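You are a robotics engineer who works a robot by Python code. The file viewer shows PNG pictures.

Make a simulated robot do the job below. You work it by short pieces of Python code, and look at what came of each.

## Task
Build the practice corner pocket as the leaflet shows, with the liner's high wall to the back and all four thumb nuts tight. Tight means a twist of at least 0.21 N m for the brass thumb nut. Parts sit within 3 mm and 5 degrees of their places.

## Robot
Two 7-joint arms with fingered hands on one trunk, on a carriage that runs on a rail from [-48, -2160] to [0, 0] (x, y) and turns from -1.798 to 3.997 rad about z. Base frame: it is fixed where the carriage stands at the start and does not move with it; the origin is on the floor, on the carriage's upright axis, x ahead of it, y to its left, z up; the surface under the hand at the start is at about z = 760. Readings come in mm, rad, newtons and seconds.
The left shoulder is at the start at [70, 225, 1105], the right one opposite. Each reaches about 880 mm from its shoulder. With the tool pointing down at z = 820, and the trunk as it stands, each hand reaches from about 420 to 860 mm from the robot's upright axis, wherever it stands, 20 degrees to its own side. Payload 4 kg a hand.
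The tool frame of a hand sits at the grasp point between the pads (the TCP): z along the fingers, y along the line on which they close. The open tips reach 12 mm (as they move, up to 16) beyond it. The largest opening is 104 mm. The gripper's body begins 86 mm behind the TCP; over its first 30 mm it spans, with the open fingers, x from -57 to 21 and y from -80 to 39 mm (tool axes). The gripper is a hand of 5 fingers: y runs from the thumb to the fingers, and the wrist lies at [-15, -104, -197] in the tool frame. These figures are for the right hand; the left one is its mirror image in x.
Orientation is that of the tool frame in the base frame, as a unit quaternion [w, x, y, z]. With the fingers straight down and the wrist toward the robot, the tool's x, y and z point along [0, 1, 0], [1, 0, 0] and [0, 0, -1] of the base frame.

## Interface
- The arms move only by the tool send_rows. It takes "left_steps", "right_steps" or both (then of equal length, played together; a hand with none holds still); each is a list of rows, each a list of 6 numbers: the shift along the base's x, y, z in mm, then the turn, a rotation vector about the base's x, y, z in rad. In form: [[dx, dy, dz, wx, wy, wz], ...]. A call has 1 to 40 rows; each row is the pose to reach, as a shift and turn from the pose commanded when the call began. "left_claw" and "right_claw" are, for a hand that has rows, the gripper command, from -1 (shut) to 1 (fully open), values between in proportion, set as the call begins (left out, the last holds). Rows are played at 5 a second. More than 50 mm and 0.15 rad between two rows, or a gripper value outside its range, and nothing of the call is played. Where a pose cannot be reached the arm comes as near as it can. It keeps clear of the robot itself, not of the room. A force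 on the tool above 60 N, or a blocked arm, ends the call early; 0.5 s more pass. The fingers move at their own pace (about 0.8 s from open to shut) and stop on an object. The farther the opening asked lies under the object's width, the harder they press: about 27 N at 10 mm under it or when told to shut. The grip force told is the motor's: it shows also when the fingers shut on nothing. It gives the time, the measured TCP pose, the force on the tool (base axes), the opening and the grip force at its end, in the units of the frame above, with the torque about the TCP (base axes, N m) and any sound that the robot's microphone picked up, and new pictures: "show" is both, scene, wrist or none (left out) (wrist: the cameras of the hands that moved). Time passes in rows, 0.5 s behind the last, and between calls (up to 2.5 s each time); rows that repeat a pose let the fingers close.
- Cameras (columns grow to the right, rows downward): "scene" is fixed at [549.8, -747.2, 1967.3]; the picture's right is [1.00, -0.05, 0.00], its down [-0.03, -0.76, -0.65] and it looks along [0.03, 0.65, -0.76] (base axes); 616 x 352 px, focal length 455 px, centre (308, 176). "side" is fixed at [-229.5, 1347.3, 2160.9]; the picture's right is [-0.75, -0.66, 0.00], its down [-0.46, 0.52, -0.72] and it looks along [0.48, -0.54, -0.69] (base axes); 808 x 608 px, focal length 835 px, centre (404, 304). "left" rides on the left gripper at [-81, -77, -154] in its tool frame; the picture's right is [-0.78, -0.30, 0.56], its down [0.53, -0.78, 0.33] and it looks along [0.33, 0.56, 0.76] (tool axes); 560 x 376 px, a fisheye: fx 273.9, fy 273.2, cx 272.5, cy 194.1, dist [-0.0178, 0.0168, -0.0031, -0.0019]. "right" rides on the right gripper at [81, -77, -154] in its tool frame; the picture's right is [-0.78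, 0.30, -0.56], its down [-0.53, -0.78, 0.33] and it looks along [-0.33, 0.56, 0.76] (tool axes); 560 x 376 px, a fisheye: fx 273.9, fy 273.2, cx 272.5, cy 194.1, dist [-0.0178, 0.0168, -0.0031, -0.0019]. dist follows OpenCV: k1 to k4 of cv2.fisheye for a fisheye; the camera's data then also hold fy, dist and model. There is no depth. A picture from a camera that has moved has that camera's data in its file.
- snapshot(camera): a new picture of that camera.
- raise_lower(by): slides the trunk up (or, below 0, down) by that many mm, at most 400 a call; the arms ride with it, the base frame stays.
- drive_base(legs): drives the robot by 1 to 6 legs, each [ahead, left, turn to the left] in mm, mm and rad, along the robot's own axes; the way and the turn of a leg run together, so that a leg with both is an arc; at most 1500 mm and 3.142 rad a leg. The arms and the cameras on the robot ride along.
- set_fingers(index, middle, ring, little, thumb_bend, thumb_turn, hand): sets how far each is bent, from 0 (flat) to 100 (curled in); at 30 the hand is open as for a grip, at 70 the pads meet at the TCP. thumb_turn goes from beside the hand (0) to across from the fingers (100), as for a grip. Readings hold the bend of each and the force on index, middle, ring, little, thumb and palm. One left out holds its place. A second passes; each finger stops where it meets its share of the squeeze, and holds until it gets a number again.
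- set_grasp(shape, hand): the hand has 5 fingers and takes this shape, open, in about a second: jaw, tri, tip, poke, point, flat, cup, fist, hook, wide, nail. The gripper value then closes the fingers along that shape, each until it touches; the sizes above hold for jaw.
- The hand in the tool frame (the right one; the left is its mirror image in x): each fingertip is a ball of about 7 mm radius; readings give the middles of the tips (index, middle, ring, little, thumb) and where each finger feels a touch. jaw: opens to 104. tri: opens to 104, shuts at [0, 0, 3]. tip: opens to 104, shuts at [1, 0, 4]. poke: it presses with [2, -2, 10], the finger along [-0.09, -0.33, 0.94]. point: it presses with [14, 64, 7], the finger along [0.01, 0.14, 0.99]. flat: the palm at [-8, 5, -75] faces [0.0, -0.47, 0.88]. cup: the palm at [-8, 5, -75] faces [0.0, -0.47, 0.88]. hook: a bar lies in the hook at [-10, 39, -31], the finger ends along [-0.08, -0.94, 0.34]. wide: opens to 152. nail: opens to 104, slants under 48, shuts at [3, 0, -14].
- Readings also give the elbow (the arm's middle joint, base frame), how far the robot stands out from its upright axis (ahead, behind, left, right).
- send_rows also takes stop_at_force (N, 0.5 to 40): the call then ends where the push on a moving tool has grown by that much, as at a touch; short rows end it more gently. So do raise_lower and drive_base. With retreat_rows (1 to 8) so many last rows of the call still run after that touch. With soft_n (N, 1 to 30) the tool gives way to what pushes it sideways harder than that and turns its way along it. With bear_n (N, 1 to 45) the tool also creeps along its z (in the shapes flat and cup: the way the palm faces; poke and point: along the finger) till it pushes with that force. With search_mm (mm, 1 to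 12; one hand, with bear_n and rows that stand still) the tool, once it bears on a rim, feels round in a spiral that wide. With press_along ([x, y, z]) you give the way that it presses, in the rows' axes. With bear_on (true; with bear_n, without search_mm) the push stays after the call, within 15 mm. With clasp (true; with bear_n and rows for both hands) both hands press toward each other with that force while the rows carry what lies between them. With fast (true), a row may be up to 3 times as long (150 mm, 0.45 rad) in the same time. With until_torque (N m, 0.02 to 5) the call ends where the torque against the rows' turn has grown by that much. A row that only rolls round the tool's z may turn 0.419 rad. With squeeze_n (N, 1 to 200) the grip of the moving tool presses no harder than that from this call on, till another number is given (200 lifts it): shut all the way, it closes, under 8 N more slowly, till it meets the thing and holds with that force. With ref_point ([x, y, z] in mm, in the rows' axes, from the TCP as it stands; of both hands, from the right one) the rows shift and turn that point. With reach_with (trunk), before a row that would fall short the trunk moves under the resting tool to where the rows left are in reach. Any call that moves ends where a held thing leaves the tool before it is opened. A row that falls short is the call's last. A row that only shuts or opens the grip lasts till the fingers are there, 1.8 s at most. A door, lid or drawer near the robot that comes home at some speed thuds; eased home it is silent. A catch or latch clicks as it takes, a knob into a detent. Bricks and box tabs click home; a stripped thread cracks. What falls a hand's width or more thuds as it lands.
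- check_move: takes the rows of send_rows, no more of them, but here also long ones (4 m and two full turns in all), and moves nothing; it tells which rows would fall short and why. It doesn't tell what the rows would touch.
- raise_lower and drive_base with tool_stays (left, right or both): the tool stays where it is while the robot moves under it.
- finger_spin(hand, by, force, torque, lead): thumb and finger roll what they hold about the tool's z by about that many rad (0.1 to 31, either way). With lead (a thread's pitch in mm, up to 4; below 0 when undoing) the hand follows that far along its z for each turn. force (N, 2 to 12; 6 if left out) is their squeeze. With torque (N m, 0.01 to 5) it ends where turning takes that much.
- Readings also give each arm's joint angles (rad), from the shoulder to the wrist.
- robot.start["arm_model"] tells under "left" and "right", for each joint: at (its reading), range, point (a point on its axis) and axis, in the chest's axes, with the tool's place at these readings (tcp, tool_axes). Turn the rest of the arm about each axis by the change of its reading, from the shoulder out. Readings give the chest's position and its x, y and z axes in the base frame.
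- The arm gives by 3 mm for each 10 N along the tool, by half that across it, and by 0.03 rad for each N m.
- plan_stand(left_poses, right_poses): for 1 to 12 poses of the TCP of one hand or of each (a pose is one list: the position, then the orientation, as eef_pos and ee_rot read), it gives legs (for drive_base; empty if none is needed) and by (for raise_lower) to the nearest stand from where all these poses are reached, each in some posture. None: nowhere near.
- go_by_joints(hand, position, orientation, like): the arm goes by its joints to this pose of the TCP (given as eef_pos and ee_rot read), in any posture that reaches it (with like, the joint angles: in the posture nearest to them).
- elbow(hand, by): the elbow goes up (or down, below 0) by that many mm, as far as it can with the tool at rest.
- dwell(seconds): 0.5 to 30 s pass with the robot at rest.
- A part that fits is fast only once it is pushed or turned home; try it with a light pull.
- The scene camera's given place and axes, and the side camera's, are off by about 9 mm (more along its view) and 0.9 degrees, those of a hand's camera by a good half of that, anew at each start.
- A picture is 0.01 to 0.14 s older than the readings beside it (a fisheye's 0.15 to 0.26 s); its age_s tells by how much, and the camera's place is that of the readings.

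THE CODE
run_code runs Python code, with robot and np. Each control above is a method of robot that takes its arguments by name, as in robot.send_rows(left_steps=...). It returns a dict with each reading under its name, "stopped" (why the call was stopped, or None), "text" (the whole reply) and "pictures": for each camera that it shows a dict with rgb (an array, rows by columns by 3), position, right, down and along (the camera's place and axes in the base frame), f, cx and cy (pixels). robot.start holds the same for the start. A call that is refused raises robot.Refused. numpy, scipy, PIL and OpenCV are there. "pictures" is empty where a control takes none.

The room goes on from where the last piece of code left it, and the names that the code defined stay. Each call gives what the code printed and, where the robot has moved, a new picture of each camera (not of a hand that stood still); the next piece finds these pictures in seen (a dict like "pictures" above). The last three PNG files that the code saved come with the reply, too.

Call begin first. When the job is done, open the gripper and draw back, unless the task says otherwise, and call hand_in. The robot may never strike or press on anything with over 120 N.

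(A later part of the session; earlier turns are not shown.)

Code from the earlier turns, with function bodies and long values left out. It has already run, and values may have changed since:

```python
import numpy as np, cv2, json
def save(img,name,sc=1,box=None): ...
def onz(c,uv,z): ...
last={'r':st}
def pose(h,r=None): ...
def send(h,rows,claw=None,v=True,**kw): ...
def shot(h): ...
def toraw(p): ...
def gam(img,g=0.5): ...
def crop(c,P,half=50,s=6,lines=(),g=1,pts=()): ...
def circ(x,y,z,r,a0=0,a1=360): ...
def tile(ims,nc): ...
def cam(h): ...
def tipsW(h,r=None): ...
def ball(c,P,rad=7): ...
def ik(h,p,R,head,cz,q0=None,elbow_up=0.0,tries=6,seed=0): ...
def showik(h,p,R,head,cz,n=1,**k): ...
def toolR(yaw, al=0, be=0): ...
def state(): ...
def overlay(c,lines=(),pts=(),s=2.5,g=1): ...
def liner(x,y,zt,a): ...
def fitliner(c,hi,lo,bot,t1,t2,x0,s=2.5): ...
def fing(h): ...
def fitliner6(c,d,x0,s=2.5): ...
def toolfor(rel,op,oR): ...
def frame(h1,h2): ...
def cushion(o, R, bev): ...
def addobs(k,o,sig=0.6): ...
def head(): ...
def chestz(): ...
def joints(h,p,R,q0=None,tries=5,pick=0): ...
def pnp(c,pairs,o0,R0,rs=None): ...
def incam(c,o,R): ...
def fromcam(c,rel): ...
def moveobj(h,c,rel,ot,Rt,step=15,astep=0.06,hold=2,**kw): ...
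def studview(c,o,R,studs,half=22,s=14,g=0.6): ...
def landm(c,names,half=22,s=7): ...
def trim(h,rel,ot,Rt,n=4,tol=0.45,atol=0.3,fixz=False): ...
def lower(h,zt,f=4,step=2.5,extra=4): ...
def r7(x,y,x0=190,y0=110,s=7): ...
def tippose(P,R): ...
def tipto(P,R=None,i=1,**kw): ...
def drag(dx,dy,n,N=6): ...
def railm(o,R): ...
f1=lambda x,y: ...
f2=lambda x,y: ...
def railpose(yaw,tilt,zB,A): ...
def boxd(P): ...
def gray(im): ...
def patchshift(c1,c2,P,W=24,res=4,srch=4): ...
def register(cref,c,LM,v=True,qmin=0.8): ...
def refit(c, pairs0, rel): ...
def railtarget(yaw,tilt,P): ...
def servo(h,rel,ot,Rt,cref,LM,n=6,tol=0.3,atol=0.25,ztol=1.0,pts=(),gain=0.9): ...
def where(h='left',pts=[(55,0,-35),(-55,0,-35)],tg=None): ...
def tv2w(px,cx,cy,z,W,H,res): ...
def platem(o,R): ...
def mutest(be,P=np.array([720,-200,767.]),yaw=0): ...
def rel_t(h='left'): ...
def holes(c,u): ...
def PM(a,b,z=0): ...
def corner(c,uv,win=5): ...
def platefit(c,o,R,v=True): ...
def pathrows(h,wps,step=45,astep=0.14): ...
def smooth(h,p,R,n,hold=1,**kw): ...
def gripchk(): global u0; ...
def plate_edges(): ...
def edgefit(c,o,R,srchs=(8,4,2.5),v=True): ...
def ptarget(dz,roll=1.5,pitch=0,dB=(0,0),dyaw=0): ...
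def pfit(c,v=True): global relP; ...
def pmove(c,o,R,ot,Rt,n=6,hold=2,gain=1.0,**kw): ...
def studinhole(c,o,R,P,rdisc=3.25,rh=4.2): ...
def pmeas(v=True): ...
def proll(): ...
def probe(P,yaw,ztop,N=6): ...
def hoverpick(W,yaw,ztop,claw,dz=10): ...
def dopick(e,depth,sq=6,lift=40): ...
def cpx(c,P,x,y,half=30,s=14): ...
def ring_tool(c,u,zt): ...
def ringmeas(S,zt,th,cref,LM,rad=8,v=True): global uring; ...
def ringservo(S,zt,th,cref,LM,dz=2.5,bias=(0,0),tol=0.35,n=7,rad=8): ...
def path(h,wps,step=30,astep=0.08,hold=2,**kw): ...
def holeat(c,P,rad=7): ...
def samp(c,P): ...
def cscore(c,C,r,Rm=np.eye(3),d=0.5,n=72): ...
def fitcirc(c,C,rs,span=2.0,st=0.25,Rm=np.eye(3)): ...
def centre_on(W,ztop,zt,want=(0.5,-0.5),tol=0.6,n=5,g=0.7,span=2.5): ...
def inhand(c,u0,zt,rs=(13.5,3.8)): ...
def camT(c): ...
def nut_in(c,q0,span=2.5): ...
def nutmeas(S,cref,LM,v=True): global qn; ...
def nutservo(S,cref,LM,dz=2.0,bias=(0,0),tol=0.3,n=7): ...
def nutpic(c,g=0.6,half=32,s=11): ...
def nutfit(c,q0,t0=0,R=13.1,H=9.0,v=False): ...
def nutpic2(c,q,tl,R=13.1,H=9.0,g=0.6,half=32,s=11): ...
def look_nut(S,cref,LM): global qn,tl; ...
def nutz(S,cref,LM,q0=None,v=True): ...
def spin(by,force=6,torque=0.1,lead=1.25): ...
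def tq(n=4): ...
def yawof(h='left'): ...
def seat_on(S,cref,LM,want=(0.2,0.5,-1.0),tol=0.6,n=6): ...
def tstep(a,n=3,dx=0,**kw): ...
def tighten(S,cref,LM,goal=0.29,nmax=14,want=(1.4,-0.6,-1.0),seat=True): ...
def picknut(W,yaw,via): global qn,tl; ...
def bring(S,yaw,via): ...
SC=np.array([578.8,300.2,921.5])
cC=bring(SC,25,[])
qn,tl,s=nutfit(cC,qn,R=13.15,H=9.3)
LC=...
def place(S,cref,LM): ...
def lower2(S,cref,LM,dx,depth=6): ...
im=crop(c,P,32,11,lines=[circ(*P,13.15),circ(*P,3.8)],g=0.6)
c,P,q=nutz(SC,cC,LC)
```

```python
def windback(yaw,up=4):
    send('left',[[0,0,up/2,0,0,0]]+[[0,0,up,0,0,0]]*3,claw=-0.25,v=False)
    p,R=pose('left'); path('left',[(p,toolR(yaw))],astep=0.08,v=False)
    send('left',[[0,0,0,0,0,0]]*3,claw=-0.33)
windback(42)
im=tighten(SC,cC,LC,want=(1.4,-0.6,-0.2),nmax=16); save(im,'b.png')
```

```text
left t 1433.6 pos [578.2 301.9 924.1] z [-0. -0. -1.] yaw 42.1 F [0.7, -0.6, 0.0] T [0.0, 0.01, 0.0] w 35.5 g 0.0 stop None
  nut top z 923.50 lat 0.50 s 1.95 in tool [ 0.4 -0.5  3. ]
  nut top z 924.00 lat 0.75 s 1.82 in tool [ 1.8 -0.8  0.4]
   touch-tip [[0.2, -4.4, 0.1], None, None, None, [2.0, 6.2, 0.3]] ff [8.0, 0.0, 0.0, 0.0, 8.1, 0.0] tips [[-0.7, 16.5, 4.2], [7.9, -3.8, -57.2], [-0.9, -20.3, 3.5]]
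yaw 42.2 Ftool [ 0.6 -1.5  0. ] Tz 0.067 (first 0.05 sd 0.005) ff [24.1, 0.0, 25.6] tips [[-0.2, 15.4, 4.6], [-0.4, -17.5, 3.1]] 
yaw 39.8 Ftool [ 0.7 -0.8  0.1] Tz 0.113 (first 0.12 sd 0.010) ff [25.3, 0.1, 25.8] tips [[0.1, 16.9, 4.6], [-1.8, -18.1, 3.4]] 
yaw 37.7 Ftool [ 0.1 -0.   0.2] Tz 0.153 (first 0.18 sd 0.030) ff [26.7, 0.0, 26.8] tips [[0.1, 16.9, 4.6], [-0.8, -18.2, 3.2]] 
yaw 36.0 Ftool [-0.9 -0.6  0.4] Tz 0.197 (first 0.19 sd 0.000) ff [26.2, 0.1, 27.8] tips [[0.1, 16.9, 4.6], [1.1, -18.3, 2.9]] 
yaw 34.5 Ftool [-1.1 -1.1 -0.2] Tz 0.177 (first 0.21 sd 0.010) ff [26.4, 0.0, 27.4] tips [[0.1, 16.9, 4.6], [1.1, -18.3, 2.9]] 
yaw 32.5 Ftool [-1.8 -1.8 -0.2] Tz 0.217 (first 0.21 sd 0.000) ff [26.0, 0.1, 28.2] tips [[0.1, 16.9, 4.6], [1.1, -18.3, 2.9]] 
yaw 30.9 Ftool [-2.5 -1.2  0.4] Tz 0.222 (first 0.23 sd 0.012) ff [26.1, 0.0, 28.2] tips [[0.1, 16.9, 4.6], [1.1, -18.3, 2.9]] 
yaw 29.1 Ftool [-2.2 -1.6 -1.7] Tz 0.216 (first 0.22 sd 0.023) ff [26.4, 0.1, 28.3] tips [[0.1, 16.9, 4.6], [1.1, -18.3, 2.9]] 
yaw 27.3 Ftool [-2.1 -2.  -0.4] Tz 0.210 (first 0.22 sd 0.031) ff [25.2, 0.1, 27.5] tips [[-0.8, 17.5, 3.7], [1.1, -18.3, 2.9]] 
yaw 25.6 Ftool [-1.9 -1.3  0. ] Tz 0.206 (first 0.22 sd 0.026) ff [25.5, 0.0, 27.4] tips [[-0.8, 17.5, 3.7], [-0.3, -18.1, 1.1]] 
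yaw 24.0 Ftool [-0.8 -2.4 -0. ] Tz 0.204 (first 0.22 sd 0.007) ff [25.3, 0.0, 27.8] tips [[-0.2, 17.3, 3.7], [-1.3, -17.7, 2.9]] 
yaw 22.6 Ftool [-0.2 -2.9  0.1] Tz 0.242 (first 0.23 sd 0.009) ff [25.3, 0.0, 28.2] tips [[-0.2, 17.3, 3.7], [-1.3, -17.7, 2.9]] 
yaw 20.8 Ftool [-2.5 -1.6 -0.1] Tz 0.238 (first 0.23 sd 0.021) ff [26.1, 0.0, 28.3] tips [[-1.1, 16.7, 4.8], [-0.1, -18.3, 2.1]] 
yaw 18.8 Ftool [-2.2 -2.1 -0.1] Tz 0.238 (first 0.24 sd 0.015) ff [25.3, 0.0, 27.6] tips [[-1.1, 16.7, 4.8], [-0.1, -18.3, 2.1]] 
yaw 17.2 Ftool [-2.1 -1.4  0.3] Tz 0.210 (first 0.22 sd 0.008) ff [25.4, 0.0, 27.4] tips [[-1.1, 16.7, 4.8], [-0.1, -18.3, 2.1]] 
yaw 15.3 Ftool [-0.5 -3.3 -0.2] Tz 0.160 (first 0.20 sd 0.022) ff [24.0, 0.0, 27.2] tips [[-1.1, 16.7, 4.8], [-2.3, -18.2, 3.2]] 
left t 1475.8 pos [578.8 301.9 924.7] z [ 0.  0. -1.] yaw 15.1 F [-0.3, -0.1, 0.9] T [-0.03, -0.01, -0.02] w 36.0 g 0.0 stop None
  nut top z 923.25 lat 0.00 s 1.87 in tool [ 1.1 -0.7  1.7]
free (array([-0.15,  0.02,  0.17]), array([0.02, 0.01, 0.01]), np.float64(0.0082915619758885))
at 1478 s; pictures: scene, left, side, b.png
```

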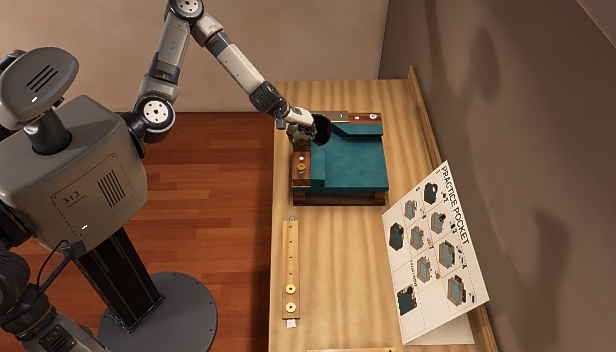

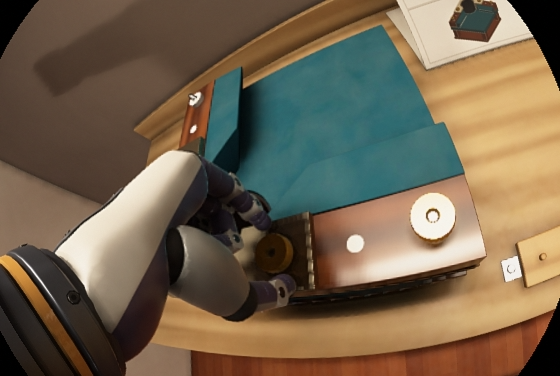

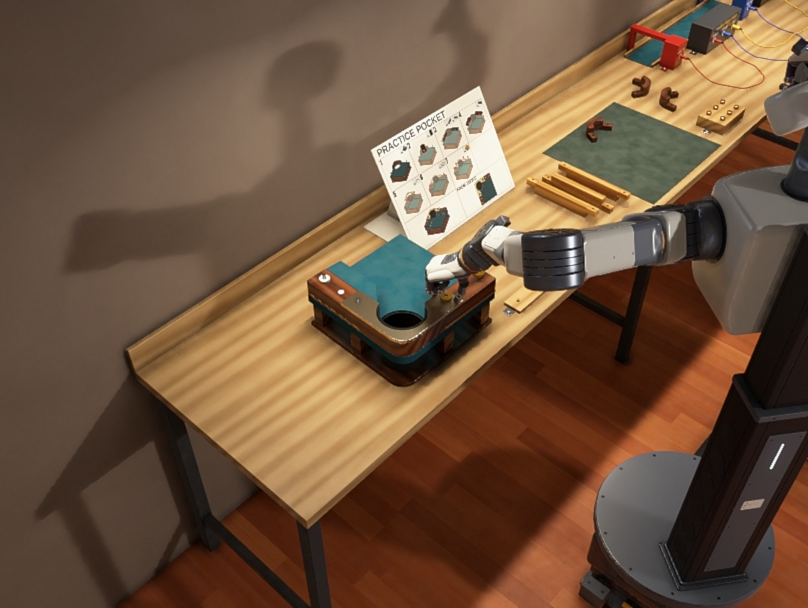

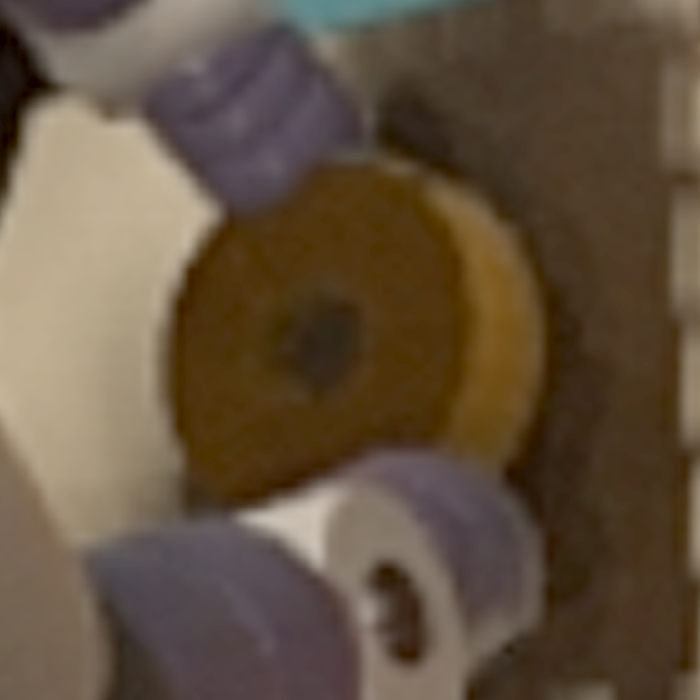

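```python
windback(32,up=1)
im=tighten(SC,cC,LC,want=(1.3,-0.5,-1.0),nmax=12); save(im,'b.png')
```

```text
left t 1481.1 pos [579.6 300.9 924.9] z [-0. -0. -1.] yaw 32.0 F [-0.4, 0.2, -0.2] T [0.0, 0.02, -0.01] w 35.1 g 0.1 stop None
  nut top z 923.75 lat 0.50 s 1.95 in tool [ 1.6 -0.8  2.1]
  nut top z 924.00 lat 0.25 s 1.92 in tool [ 0.7  0.1 -0.4]
  nut top z 923.75 lat 0.75 s 1.90 in tool [ 1.4 -0.9 -0.4]
   touch-tip [[-1.1, -3.6, 0.8], None, None, None, [0.4, 5.8, 0.0]] ff [8.1, 0.0, 0.0, 0.1, 8.6, 0.0] tips [[1.0, 15.4, 4.3], [7.2, -2.3, -57.7], [-0.2, -20.0, 3.1]]
yaw 31.9 Ftool [-0.7 -1.   0.5] Tz -0.013 (first -0.01 sd 0.015) ff [24.5, 0.0, 25.8] tips [[-0.1, 14.9, 3.6], [-0.3, -18.9, 2.2]] 
yaw 29.7 Ftool [ 0.5 -1.   0.2] Tz 0.043 (first 0.03 sd 0.010) ff [24.8, 0.0, 25.4] tips [[0.4, 16.0, 3.3], [0.1, -18.8, 2.3]] 
yaw 27.5 Ftool [ 0.6 -1.1 -0. ] Tz 0.050 (first 0.05 sd 0.020) ff [24.8, 0.0, 25.2] tips [[0.4, 16.0, 3.3], [-0.8, -17.5, 2.0]] 
yaw 25.3 Ftool [ 0.9 -0.2  0.1] Tz 0.087 (first 0.08 sd 0.020) ff [25.0, 0.0, 25.4] tips [[0.4, 16.0, 3.3], [-2.3, -17.8, 2.1]] 
yaw 23.2 Ftool [ 0.9 -2.3  0.1] Tz 0.150 (first 0.14 sd 0.005) ff [23.9, 0.0, 26.4] tips [[0.4, 16.0, 3.3], [-2.0, -17.5, 3.3]] 
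yaw 21.8 Ftool [ 1.5 -2.8 -1.1] Tz 0.223 (first 0.19 sd 0.020) ff [25.0, 0.0, 27.8] tips [[0.4, 16.0, 3.3], [-2.0, -17.9, 2.2]] 
yaw 20.0 Ftool [ 0.5 -2.9 -0.2] Tz 0.272 (first 0.26 sd 0.009) ff [25.5, 0.0, 28.2] tips [[0.4, 16.0, 3.3], [-1.0, -17.5, 1.9]] 
yaw 18.1 Ftool [-1.  -1.3 -0.4] Tz 0.278 (first 0.28 sd 0.008) ff [26.7, 0.0, 27.9] tips [[0.4, 16.0, 3.3], [1.1, -18.1, 1.6]] 
yaw 16.4 Ftool [-2.  -1.6  0.3] Tz 0.296 (first 0.29 sd 0.040) ff [24.6, 0.0, 26.8] tips [[-1.0, 16.5, 3.9], [0.2, -16.9, 2.6]] 
left t 1504.5 pos [579.  301.3 923.4] z [-0. -0. -1.] yaw 15.8 F [0.4, 0.2, 0.7] T [0.01, 0.02, 0.01] w 37.2 g 0.2 stop None
  nut top z 923.25 lat 0.00 s 1.83 in tool [ 1.1 -0.3  0.3]
free (array([0.08, 0.2 , 0.1 ]), array([0.01, 0.01, 0.  ]), np.float64(0.007071067811865475))
at 1507 s; pictures: scene, side, b.png
```

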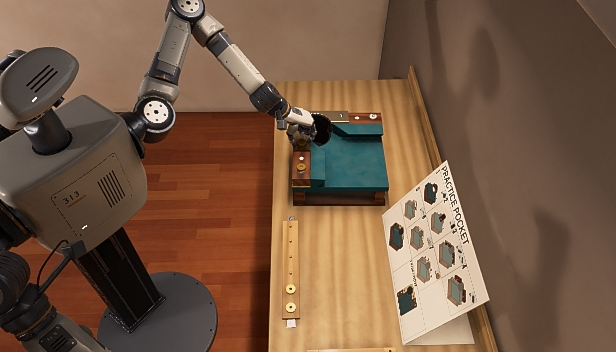

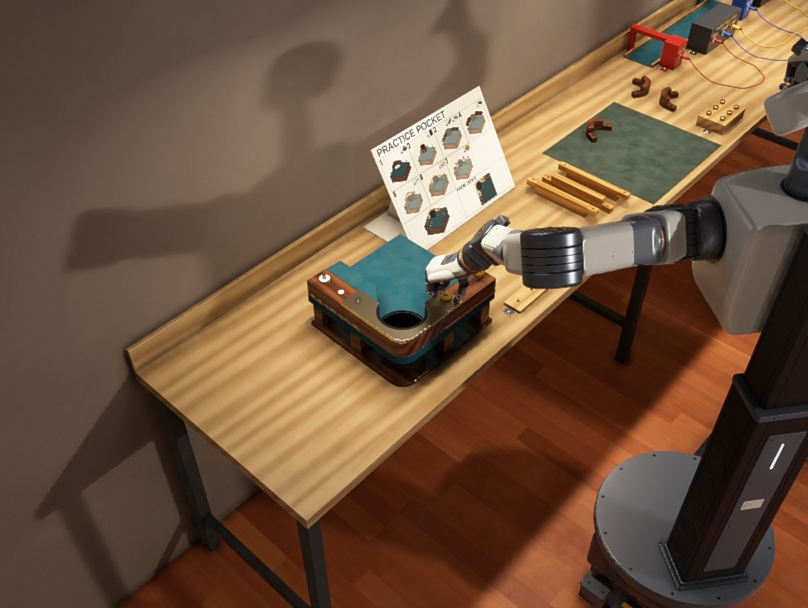

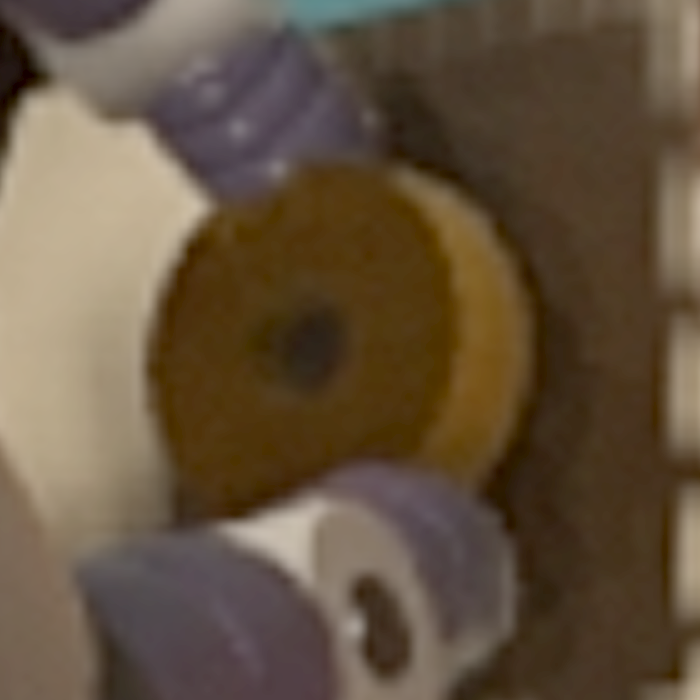

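```python
c=picknut([529,-146],-40,[([590,60,975],toolR(-8))]); save(nutpic2(c,qn,tl),'b.png')
```

```text
left t 1513.0 pos [ 528.9 -145.2  806.4] z [-0.01 -0.   -1.  ] yaw -39.9 F [-0.3, 0.5, -0.1] T [0.0, -0.01, -0.03] w 40.6 g 0.0 stop None
  in tool [-2.4 -0.3 20.4] s 3.64 W [ 528.6 -147.3  786. ]
  in tool [ 0.7 -0.4 11.8] s 3.50 W [ 529.4 -147.9  786. ]
  in tool [ 1.2 -0.9 -0.4] s 3.47 W [ 528.3 -146.9  786. ]
left t 1518.8 pos [ 528.  -147.6  785.9] z [-0.01 -0.   -1.  ] yaw -39.9 F [-0.5, 0.0, -0.6] T [-0.01, 0.01, 0.03] w 23.9 g 6.4 stop None
   touch-tip [[-0.8, -4.8, 0.0], None, None, None, [0.7, 7.6, -0.9]] ff [4.5, 0.0, 0.0, 0.0, 4.6, 0.0] tips [[-0.5, 16.6, 3.7], [7.7, -1.3, -59.4], [0.1, -22.1, 3.3]]
left t 1521.5 pos [ 527.1 -146.6  825.6] z [-0.01 -0.   -1.  ] yaw -39.9 F [-0.4, 0.3, -0.9] T [-0.05, -0.01, 0.0] w 23.6 g 6.3 stop None
   touch-tip [[-0.8, -5.1, -0.2], None, None, None, [0.9, 6.7, 0.0]] ff [4.5, 0.0, 0.1, 0.1, 4.6, 0.1] tips [[-0.4, 17.2, 4.5], [7.7, -1.3, -59.4], [0.1, -22.1, 3.3]]
held [ 0.86 -1.13 -0.5 ] 2.66997278456393 1.9602405639244687
at 1522 s; pictures: scene, left, side, b.png
```

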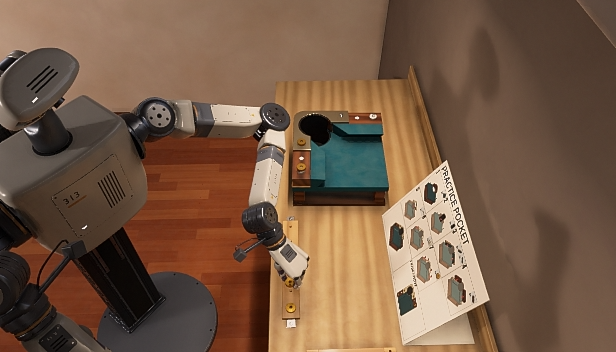

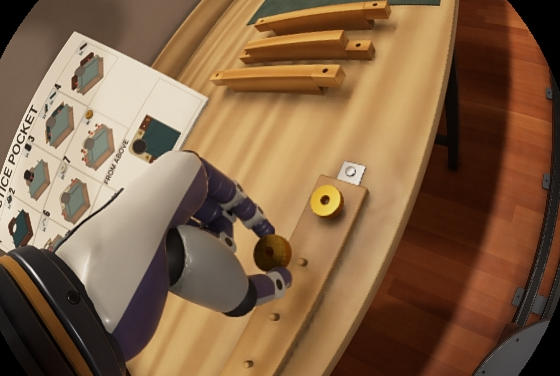

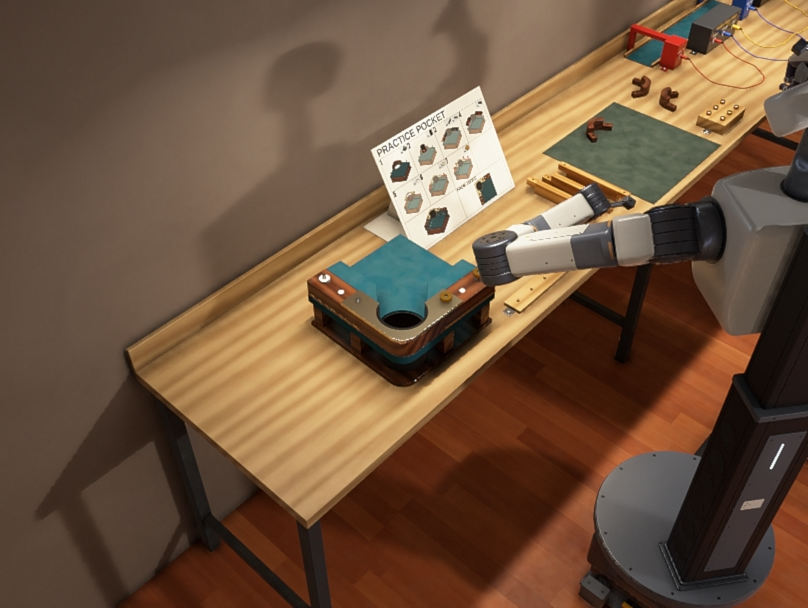

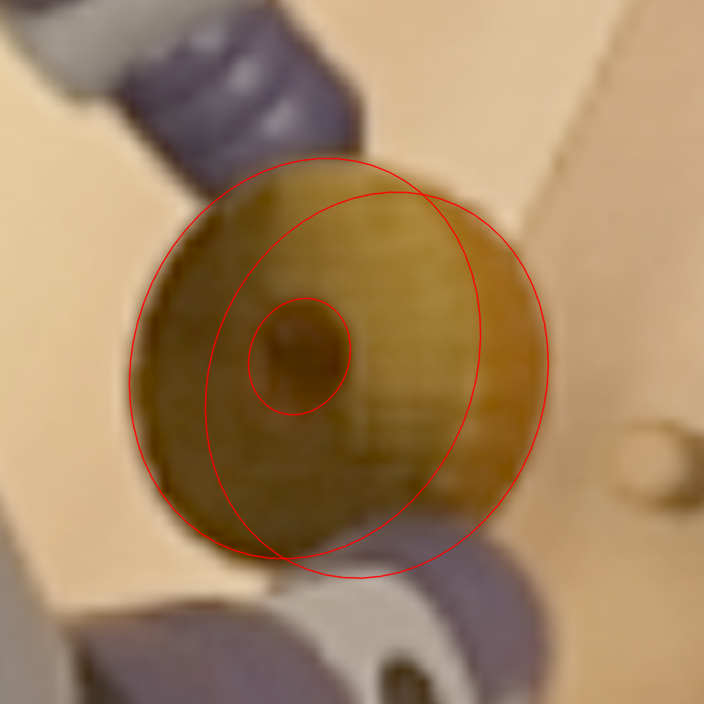

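```python
send('left',[[0,0,0,0,0,0]]*3,claw=-1,squeeze_n=7.5); rel_t()
SB=np.array([720.7,428.2,921.5])
cB=bring(SB,35,[]); qn,tl,s=nutfit(cB,qn,R=13.15,H=9.3); print(qn,tl,s)
save(overlay(cB,pts=[SB]+[p for p,_ in LC]),'a.png'); save(tile([crop(cB,SB,25,14,lines=[circ(*SB,3.25),circ(SB[0],SB[1],909,4)],g=0.7),crop(cB,SB,25,14,g=0.7),nutpic2(cB,qn,tl)],3),'b.png')
```

```text
left t 1522.2 pos [ 527.3 -146.6  825.6] z [-0.01 -0.   -1.  ] yaw -39.9 F [-0.1, 0.4, -0.4] T [-0.02, 0.03, -0.01] w 22.4 g 7.7 stop None
   touch-tip [[0.1, -4.5, 0.0], None, None, None, [0.9, 5.7, 1.1]] ff [6.7, 0.1, 0.1, 0.1, 6.7, 0.0] tips [[-0.4, 17.2, 4.5], [7.7, -1.3, -59.4], [1.1, -20.2, 2.0]]
left t 1532.2 pos [706.8 448.7 942. ] z [-0.01  0.   -1.  ] yaw 35.0 F [0.0, -0.3, -0.4] T [0.04, -0.03, -0.04] w 22.3 g 7.6 stop None
   touch-tip [[-0.1, -5.0, -0.3], None, None, None, [0.3, 6.6, 0.3]] ff [6.3, 0.0, 0.1, 0.0, 6.3, 0.0] tips [[-0.7, 17.0, 4.2], [7.7, -1.3, -59.4], [-0.6, -19.9, 2.7]]
[ 0.56 -0.93 -0.5 ] -1.088164275192267 1.9804851037292681
at 1532 s; pictures: scene, left, side, a.png
```

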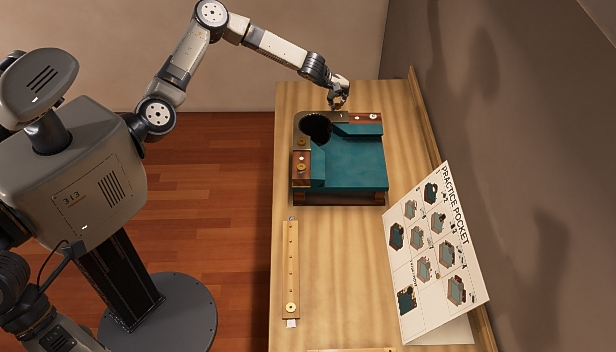

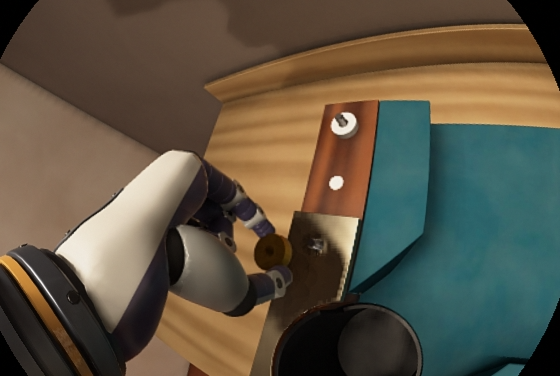

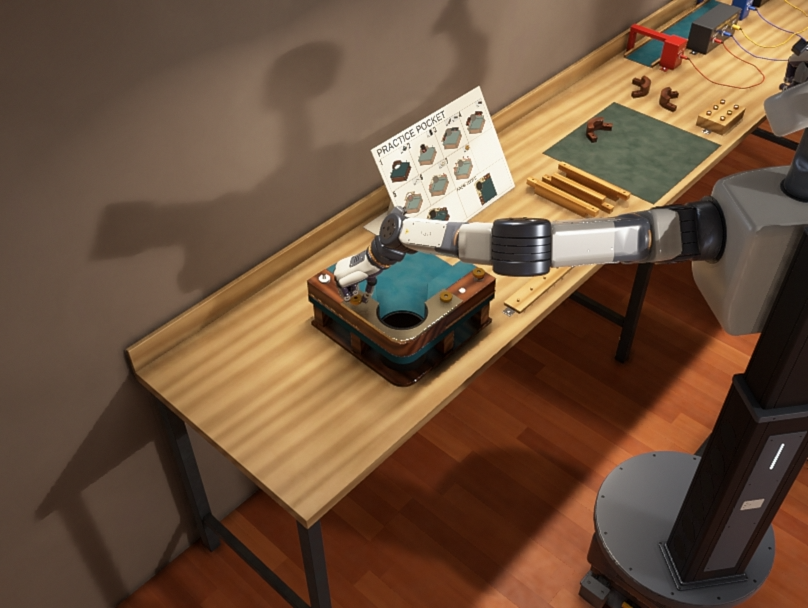

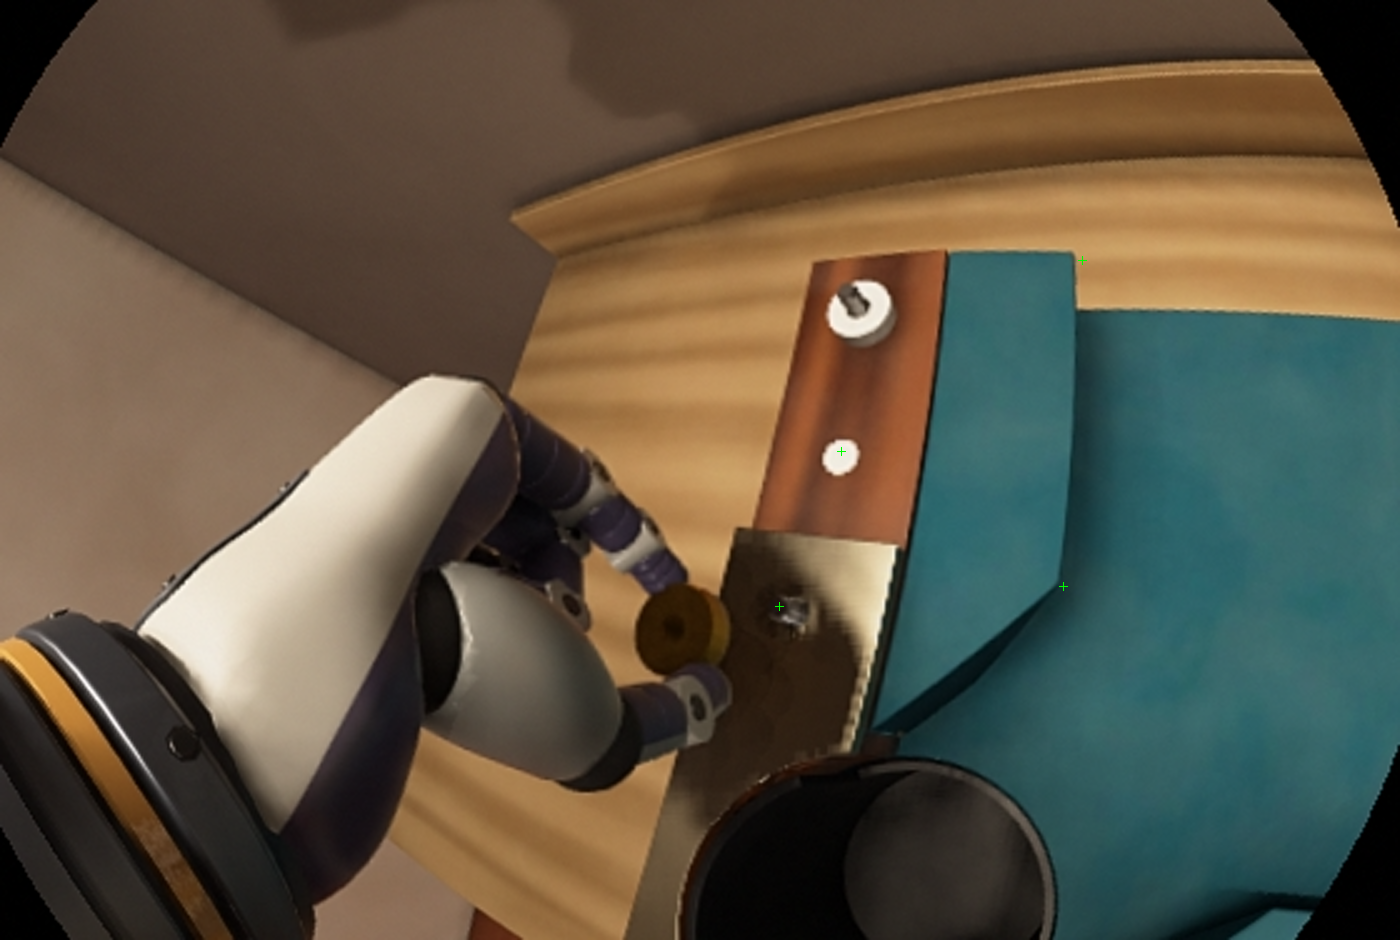

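```python
LB=[(onz(cB,toraw(p),z),W) for p,z,W in [((841,457),902,18),((946,251),902,16),((1074,253),904,16),((812,262),902,14),((858,310),912,32),((1058,584),904,14),((898,547),909,10),((736,528),909,10),((872,730),902,10)]]
for P,W in LB: print(np.round(P,1))
im=crop(cB,SB,14,24).astype(float); im=np.clip((im-15)*3,0,255).astype(np.uint8)
im2=crop(cB,SB,14,24,lines=[circ(*SB,3.25),circ(SB[0],SB[1],920.5,4),circ(SB[0],SB[1],909,4)],g=0.5)
save(tile([im,im2],2),'b.png')
```

```text
[775.6 425.4 902. ]
[857.2 392.9 902. ]
[849.3 344.9 904. ]
[860.8 449.1 902. ]
[827.3 421.6 912. ]
[736.6 350.4 904. ]
[743.9 398.9 909. ]
[747.3 456.7 909. ]
[689.4 399.6 902. ]
at 1532 s; pictures: b.png
```

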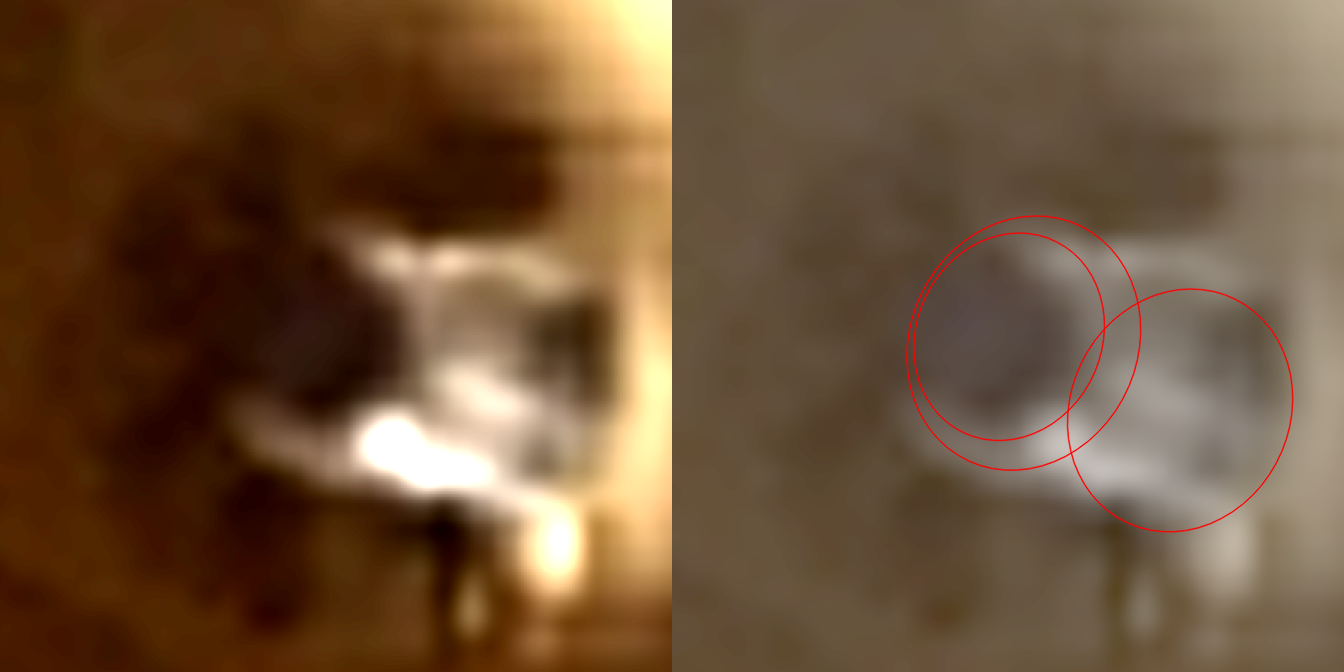

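```python
SB=onz(cB,cpx(cB,SB,320,331,14,24),921.5); print(SB)
def place(S,cref,LM,bx=0.1):
    b=pose('left')[1]@[bx,0,0]
    c,e=nutservo(S,cref,LM,dz=2.5,bias=b[:2],tol=0.45,n=6); ee=np.clip(-(e[:2]-b[:2])*0.5,-0.5,0.5)
    send('left',[[ee[0],ee[1],-0.6*(i+1),0,0,0] for i in range(11)]+[[ee[0],ee[1],-6.6,0,0,0]]*2,stop_at_force=2.0); rel_t()
    return look_nut(S,cref,LM)
c=place(SB,cB,LB); save(nutpic2(c,qn,tl),'b.png')
```

```text
[720.8  428.78 921.5 ]
  off [-13.39  19.09   8.62] on ray [-12.8   24.92] nut in tool [ 0.6 -0.9 -0.5] s 3.02 F [0.0, -0.3, -0.4]
  off [0.04 1.36 2.2 ] on ray [0.19 2.85] nut in tool [ 1.  -1.3 -0.5] s 2.72 F [-0.5, 0.2, -0.4]
  off [-0.21  0.17  2.34] on ray [-0.06  1.76] nut in tool [ 1.  -1.5 -0.5] s 2.75 F [0.4, -1.2, -0.2]
left t 1537.6 pos [722.3 430.1 931.4] z [-0.01  0.   -1.  ] yaw 35.0 F [-1.3, -0.5, -1.4] T [0.02, 0.02, 0.01] w 20.9 g 7.6 stop None
   touch-tip [[-0.1, -5.3, 0.3], None, None, None, [0.2, 5.9, 0.2]] ff [6.1, 0.1, 0.0, 0.0, 6.2, 0.1] tips [[-0.7, 17.0, 4.2], [7.7, -1.3, -59.4], [0.0, -19.8, 3.1]]
  top off [1.25 0.56 9.89] foot off [ 1.12  0.66 -4.11] tilt 0.2 q [ 0.6 -0.4 -0.5] s 1.63 F [-1.3, -0.5, -1.4] T [0.02, 0.02, 0.01]
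at 1538 s; pictures: scene, left, side, b.png
```

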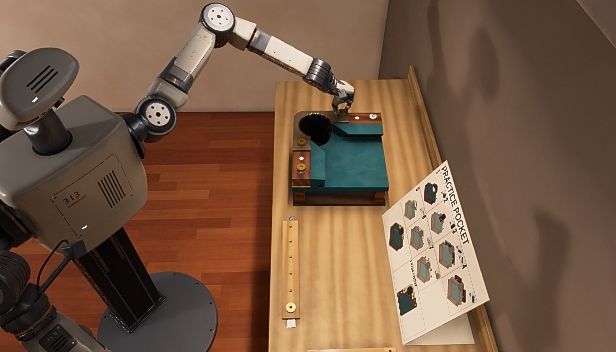

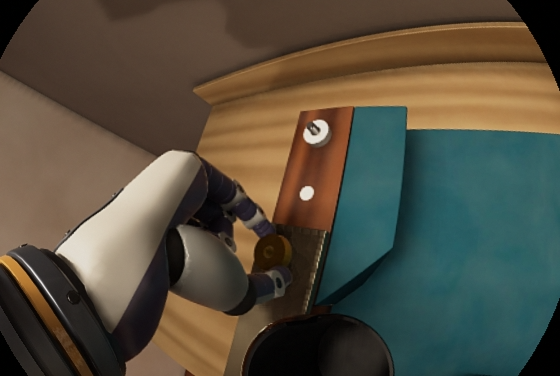

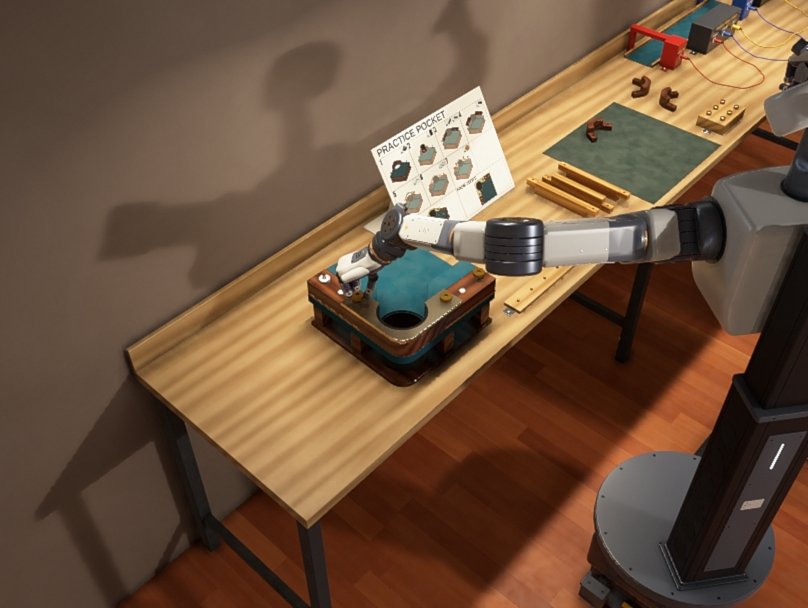

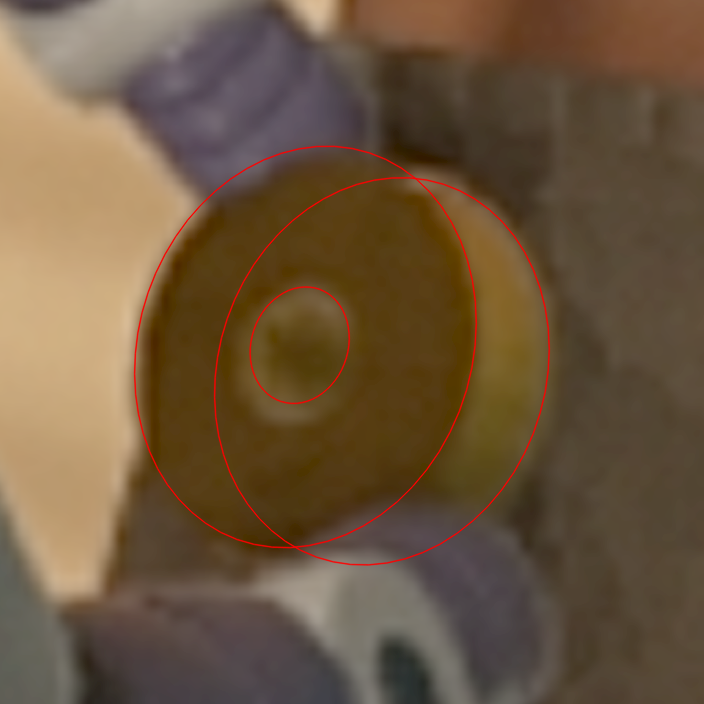

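```python
send('left',[[-0.5,-0.2,0,0,0,0]]*2,v=False)
c=lower2(SB,cB,LB,0); save(nutpic2(c,qn,tl),'b.png')
```

```text
left t 1541.0 pos [721.4 430.2 928.9] z [-0.01  0.   -1.  ] yaw 35.0 F [0.8, 0.4, 0.0] T [-0.05, 0.0, 0.03] w 21.0 g 7.0 stop stopped in row 10 (left hand): the force on the tool changed by as much as was asked; the commanded pose now lies on the row's line, as far along as the tool got
   touch-tip [[0.1, -5.2, -0.5], None, None, None, [1.3, 6.6, 0.2]] ff [7.0, 0.0, 0.1, 0.1, 6.2, 0.0] tips [[-0.7, 17.0, 4.2], [7.7, -1.3, -59.4], [0.0, -19.8, 3.1]]
  top off [0.49 0.79 7.13] foot off [ 0.36  0.86 -6.87] tilt 0.1 q [ 0.5 -0.3 -0.5] s 1.51 F [0.8, 0.4, 0.0] T [-0.05, 0.0, 0.03]
at 1541 s; pictures: scene, left, side, b.png
```

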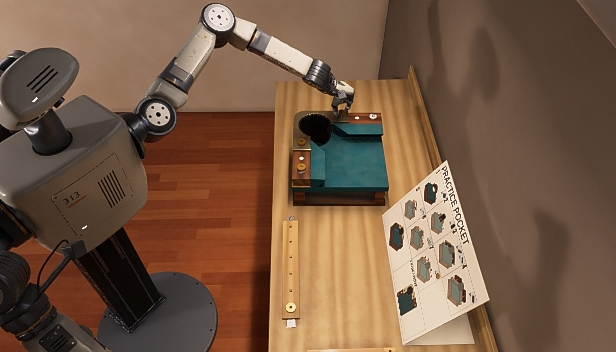

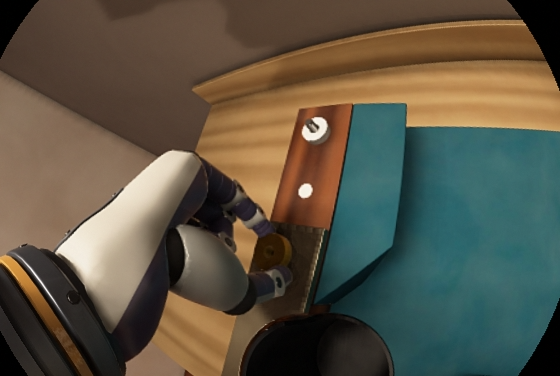

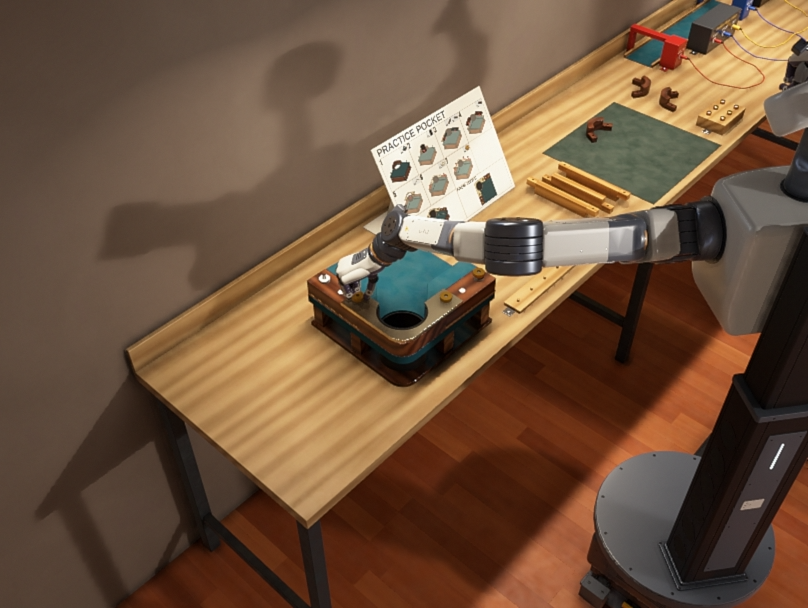

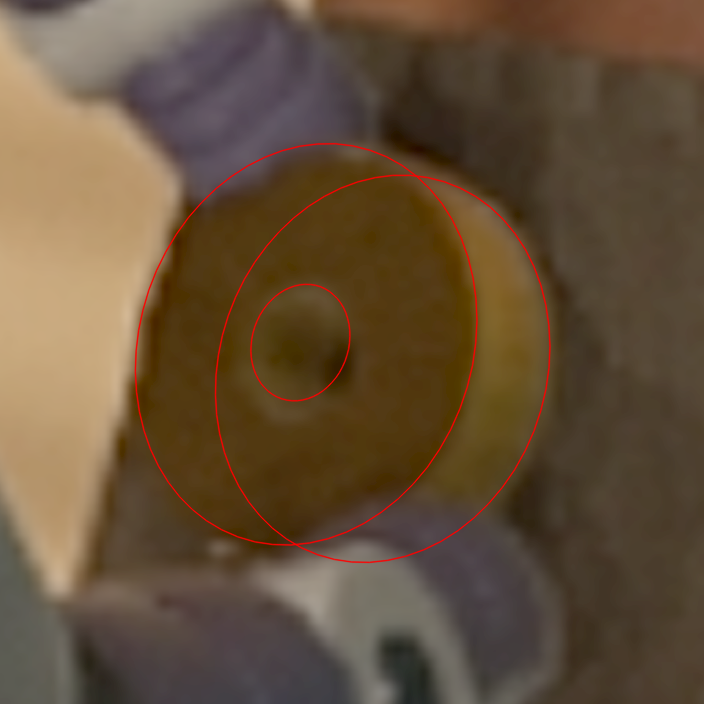

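```python
def rundown(S,cref,LM):
    ims=[]
    for by in(6.3,12.6,10):
        spin(by,torque=0.08,lead=1.25 if by!=10 else 1.0); c,P,q=nutz(S,cref,LM); ims.append(crop(c,P,28,8,lines=[circ(*P,13.15),circ(*P,3.8)],g=0.6))
        if last['r']['stopped']: break
        if by==6.3: seat_on(S,cref,LM,want=(0.8,-0.5,-0.3),tol=0.8,n=3)
    return tile(ims,3)
save(rundown(SB,cB,LB),'b.png')
```

```text
left t 1563.4 pos [721.  428.9 928.1] z [-0.01  0.   -1.  ] yaw 35.0 F [-1.7, 0.1, 0.0] T [-0.02, 0.0, 0.03] w 30.6 g 0.1 stop None
   >> fingers rolled: 6.266
    ['fingers rolled: 6.266', 'strokes: 11']
  nut top z 928.00 lat 0.50 s 1.69 in tool [ 0.4 -0.8 -0.9]
  nut top z 928.50 lat -0.50 s 1.67 in tool [-0.2 -0.1 -1.4]
  nut top z 928.25 lat -0.25 s 1.77 in tool [ 0.6 -1.2  0. ]
left t 1610.3 pos [720.9 429.  925.9] z [-0.01  0.   -1.  ] yaw 35.0 F [-0.9, 0.9, 0.1] T [-0.01, 0.0, -0.02] w 31.8 g 0.0 stop the twist at the wrist rose to the torque asked for
   >> fingers rolled: 12.566
    ['fingers rolled: 12.566', 'strokes: 22', 'stopped: the twist at the wrist rose to the torque asked for']
  nut top z 924.75 lat -0.25 s 1.57 in tool [ 0.8 -0.8  1.2]
at 1610 s; pictures: scene, left, side, b.png
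```

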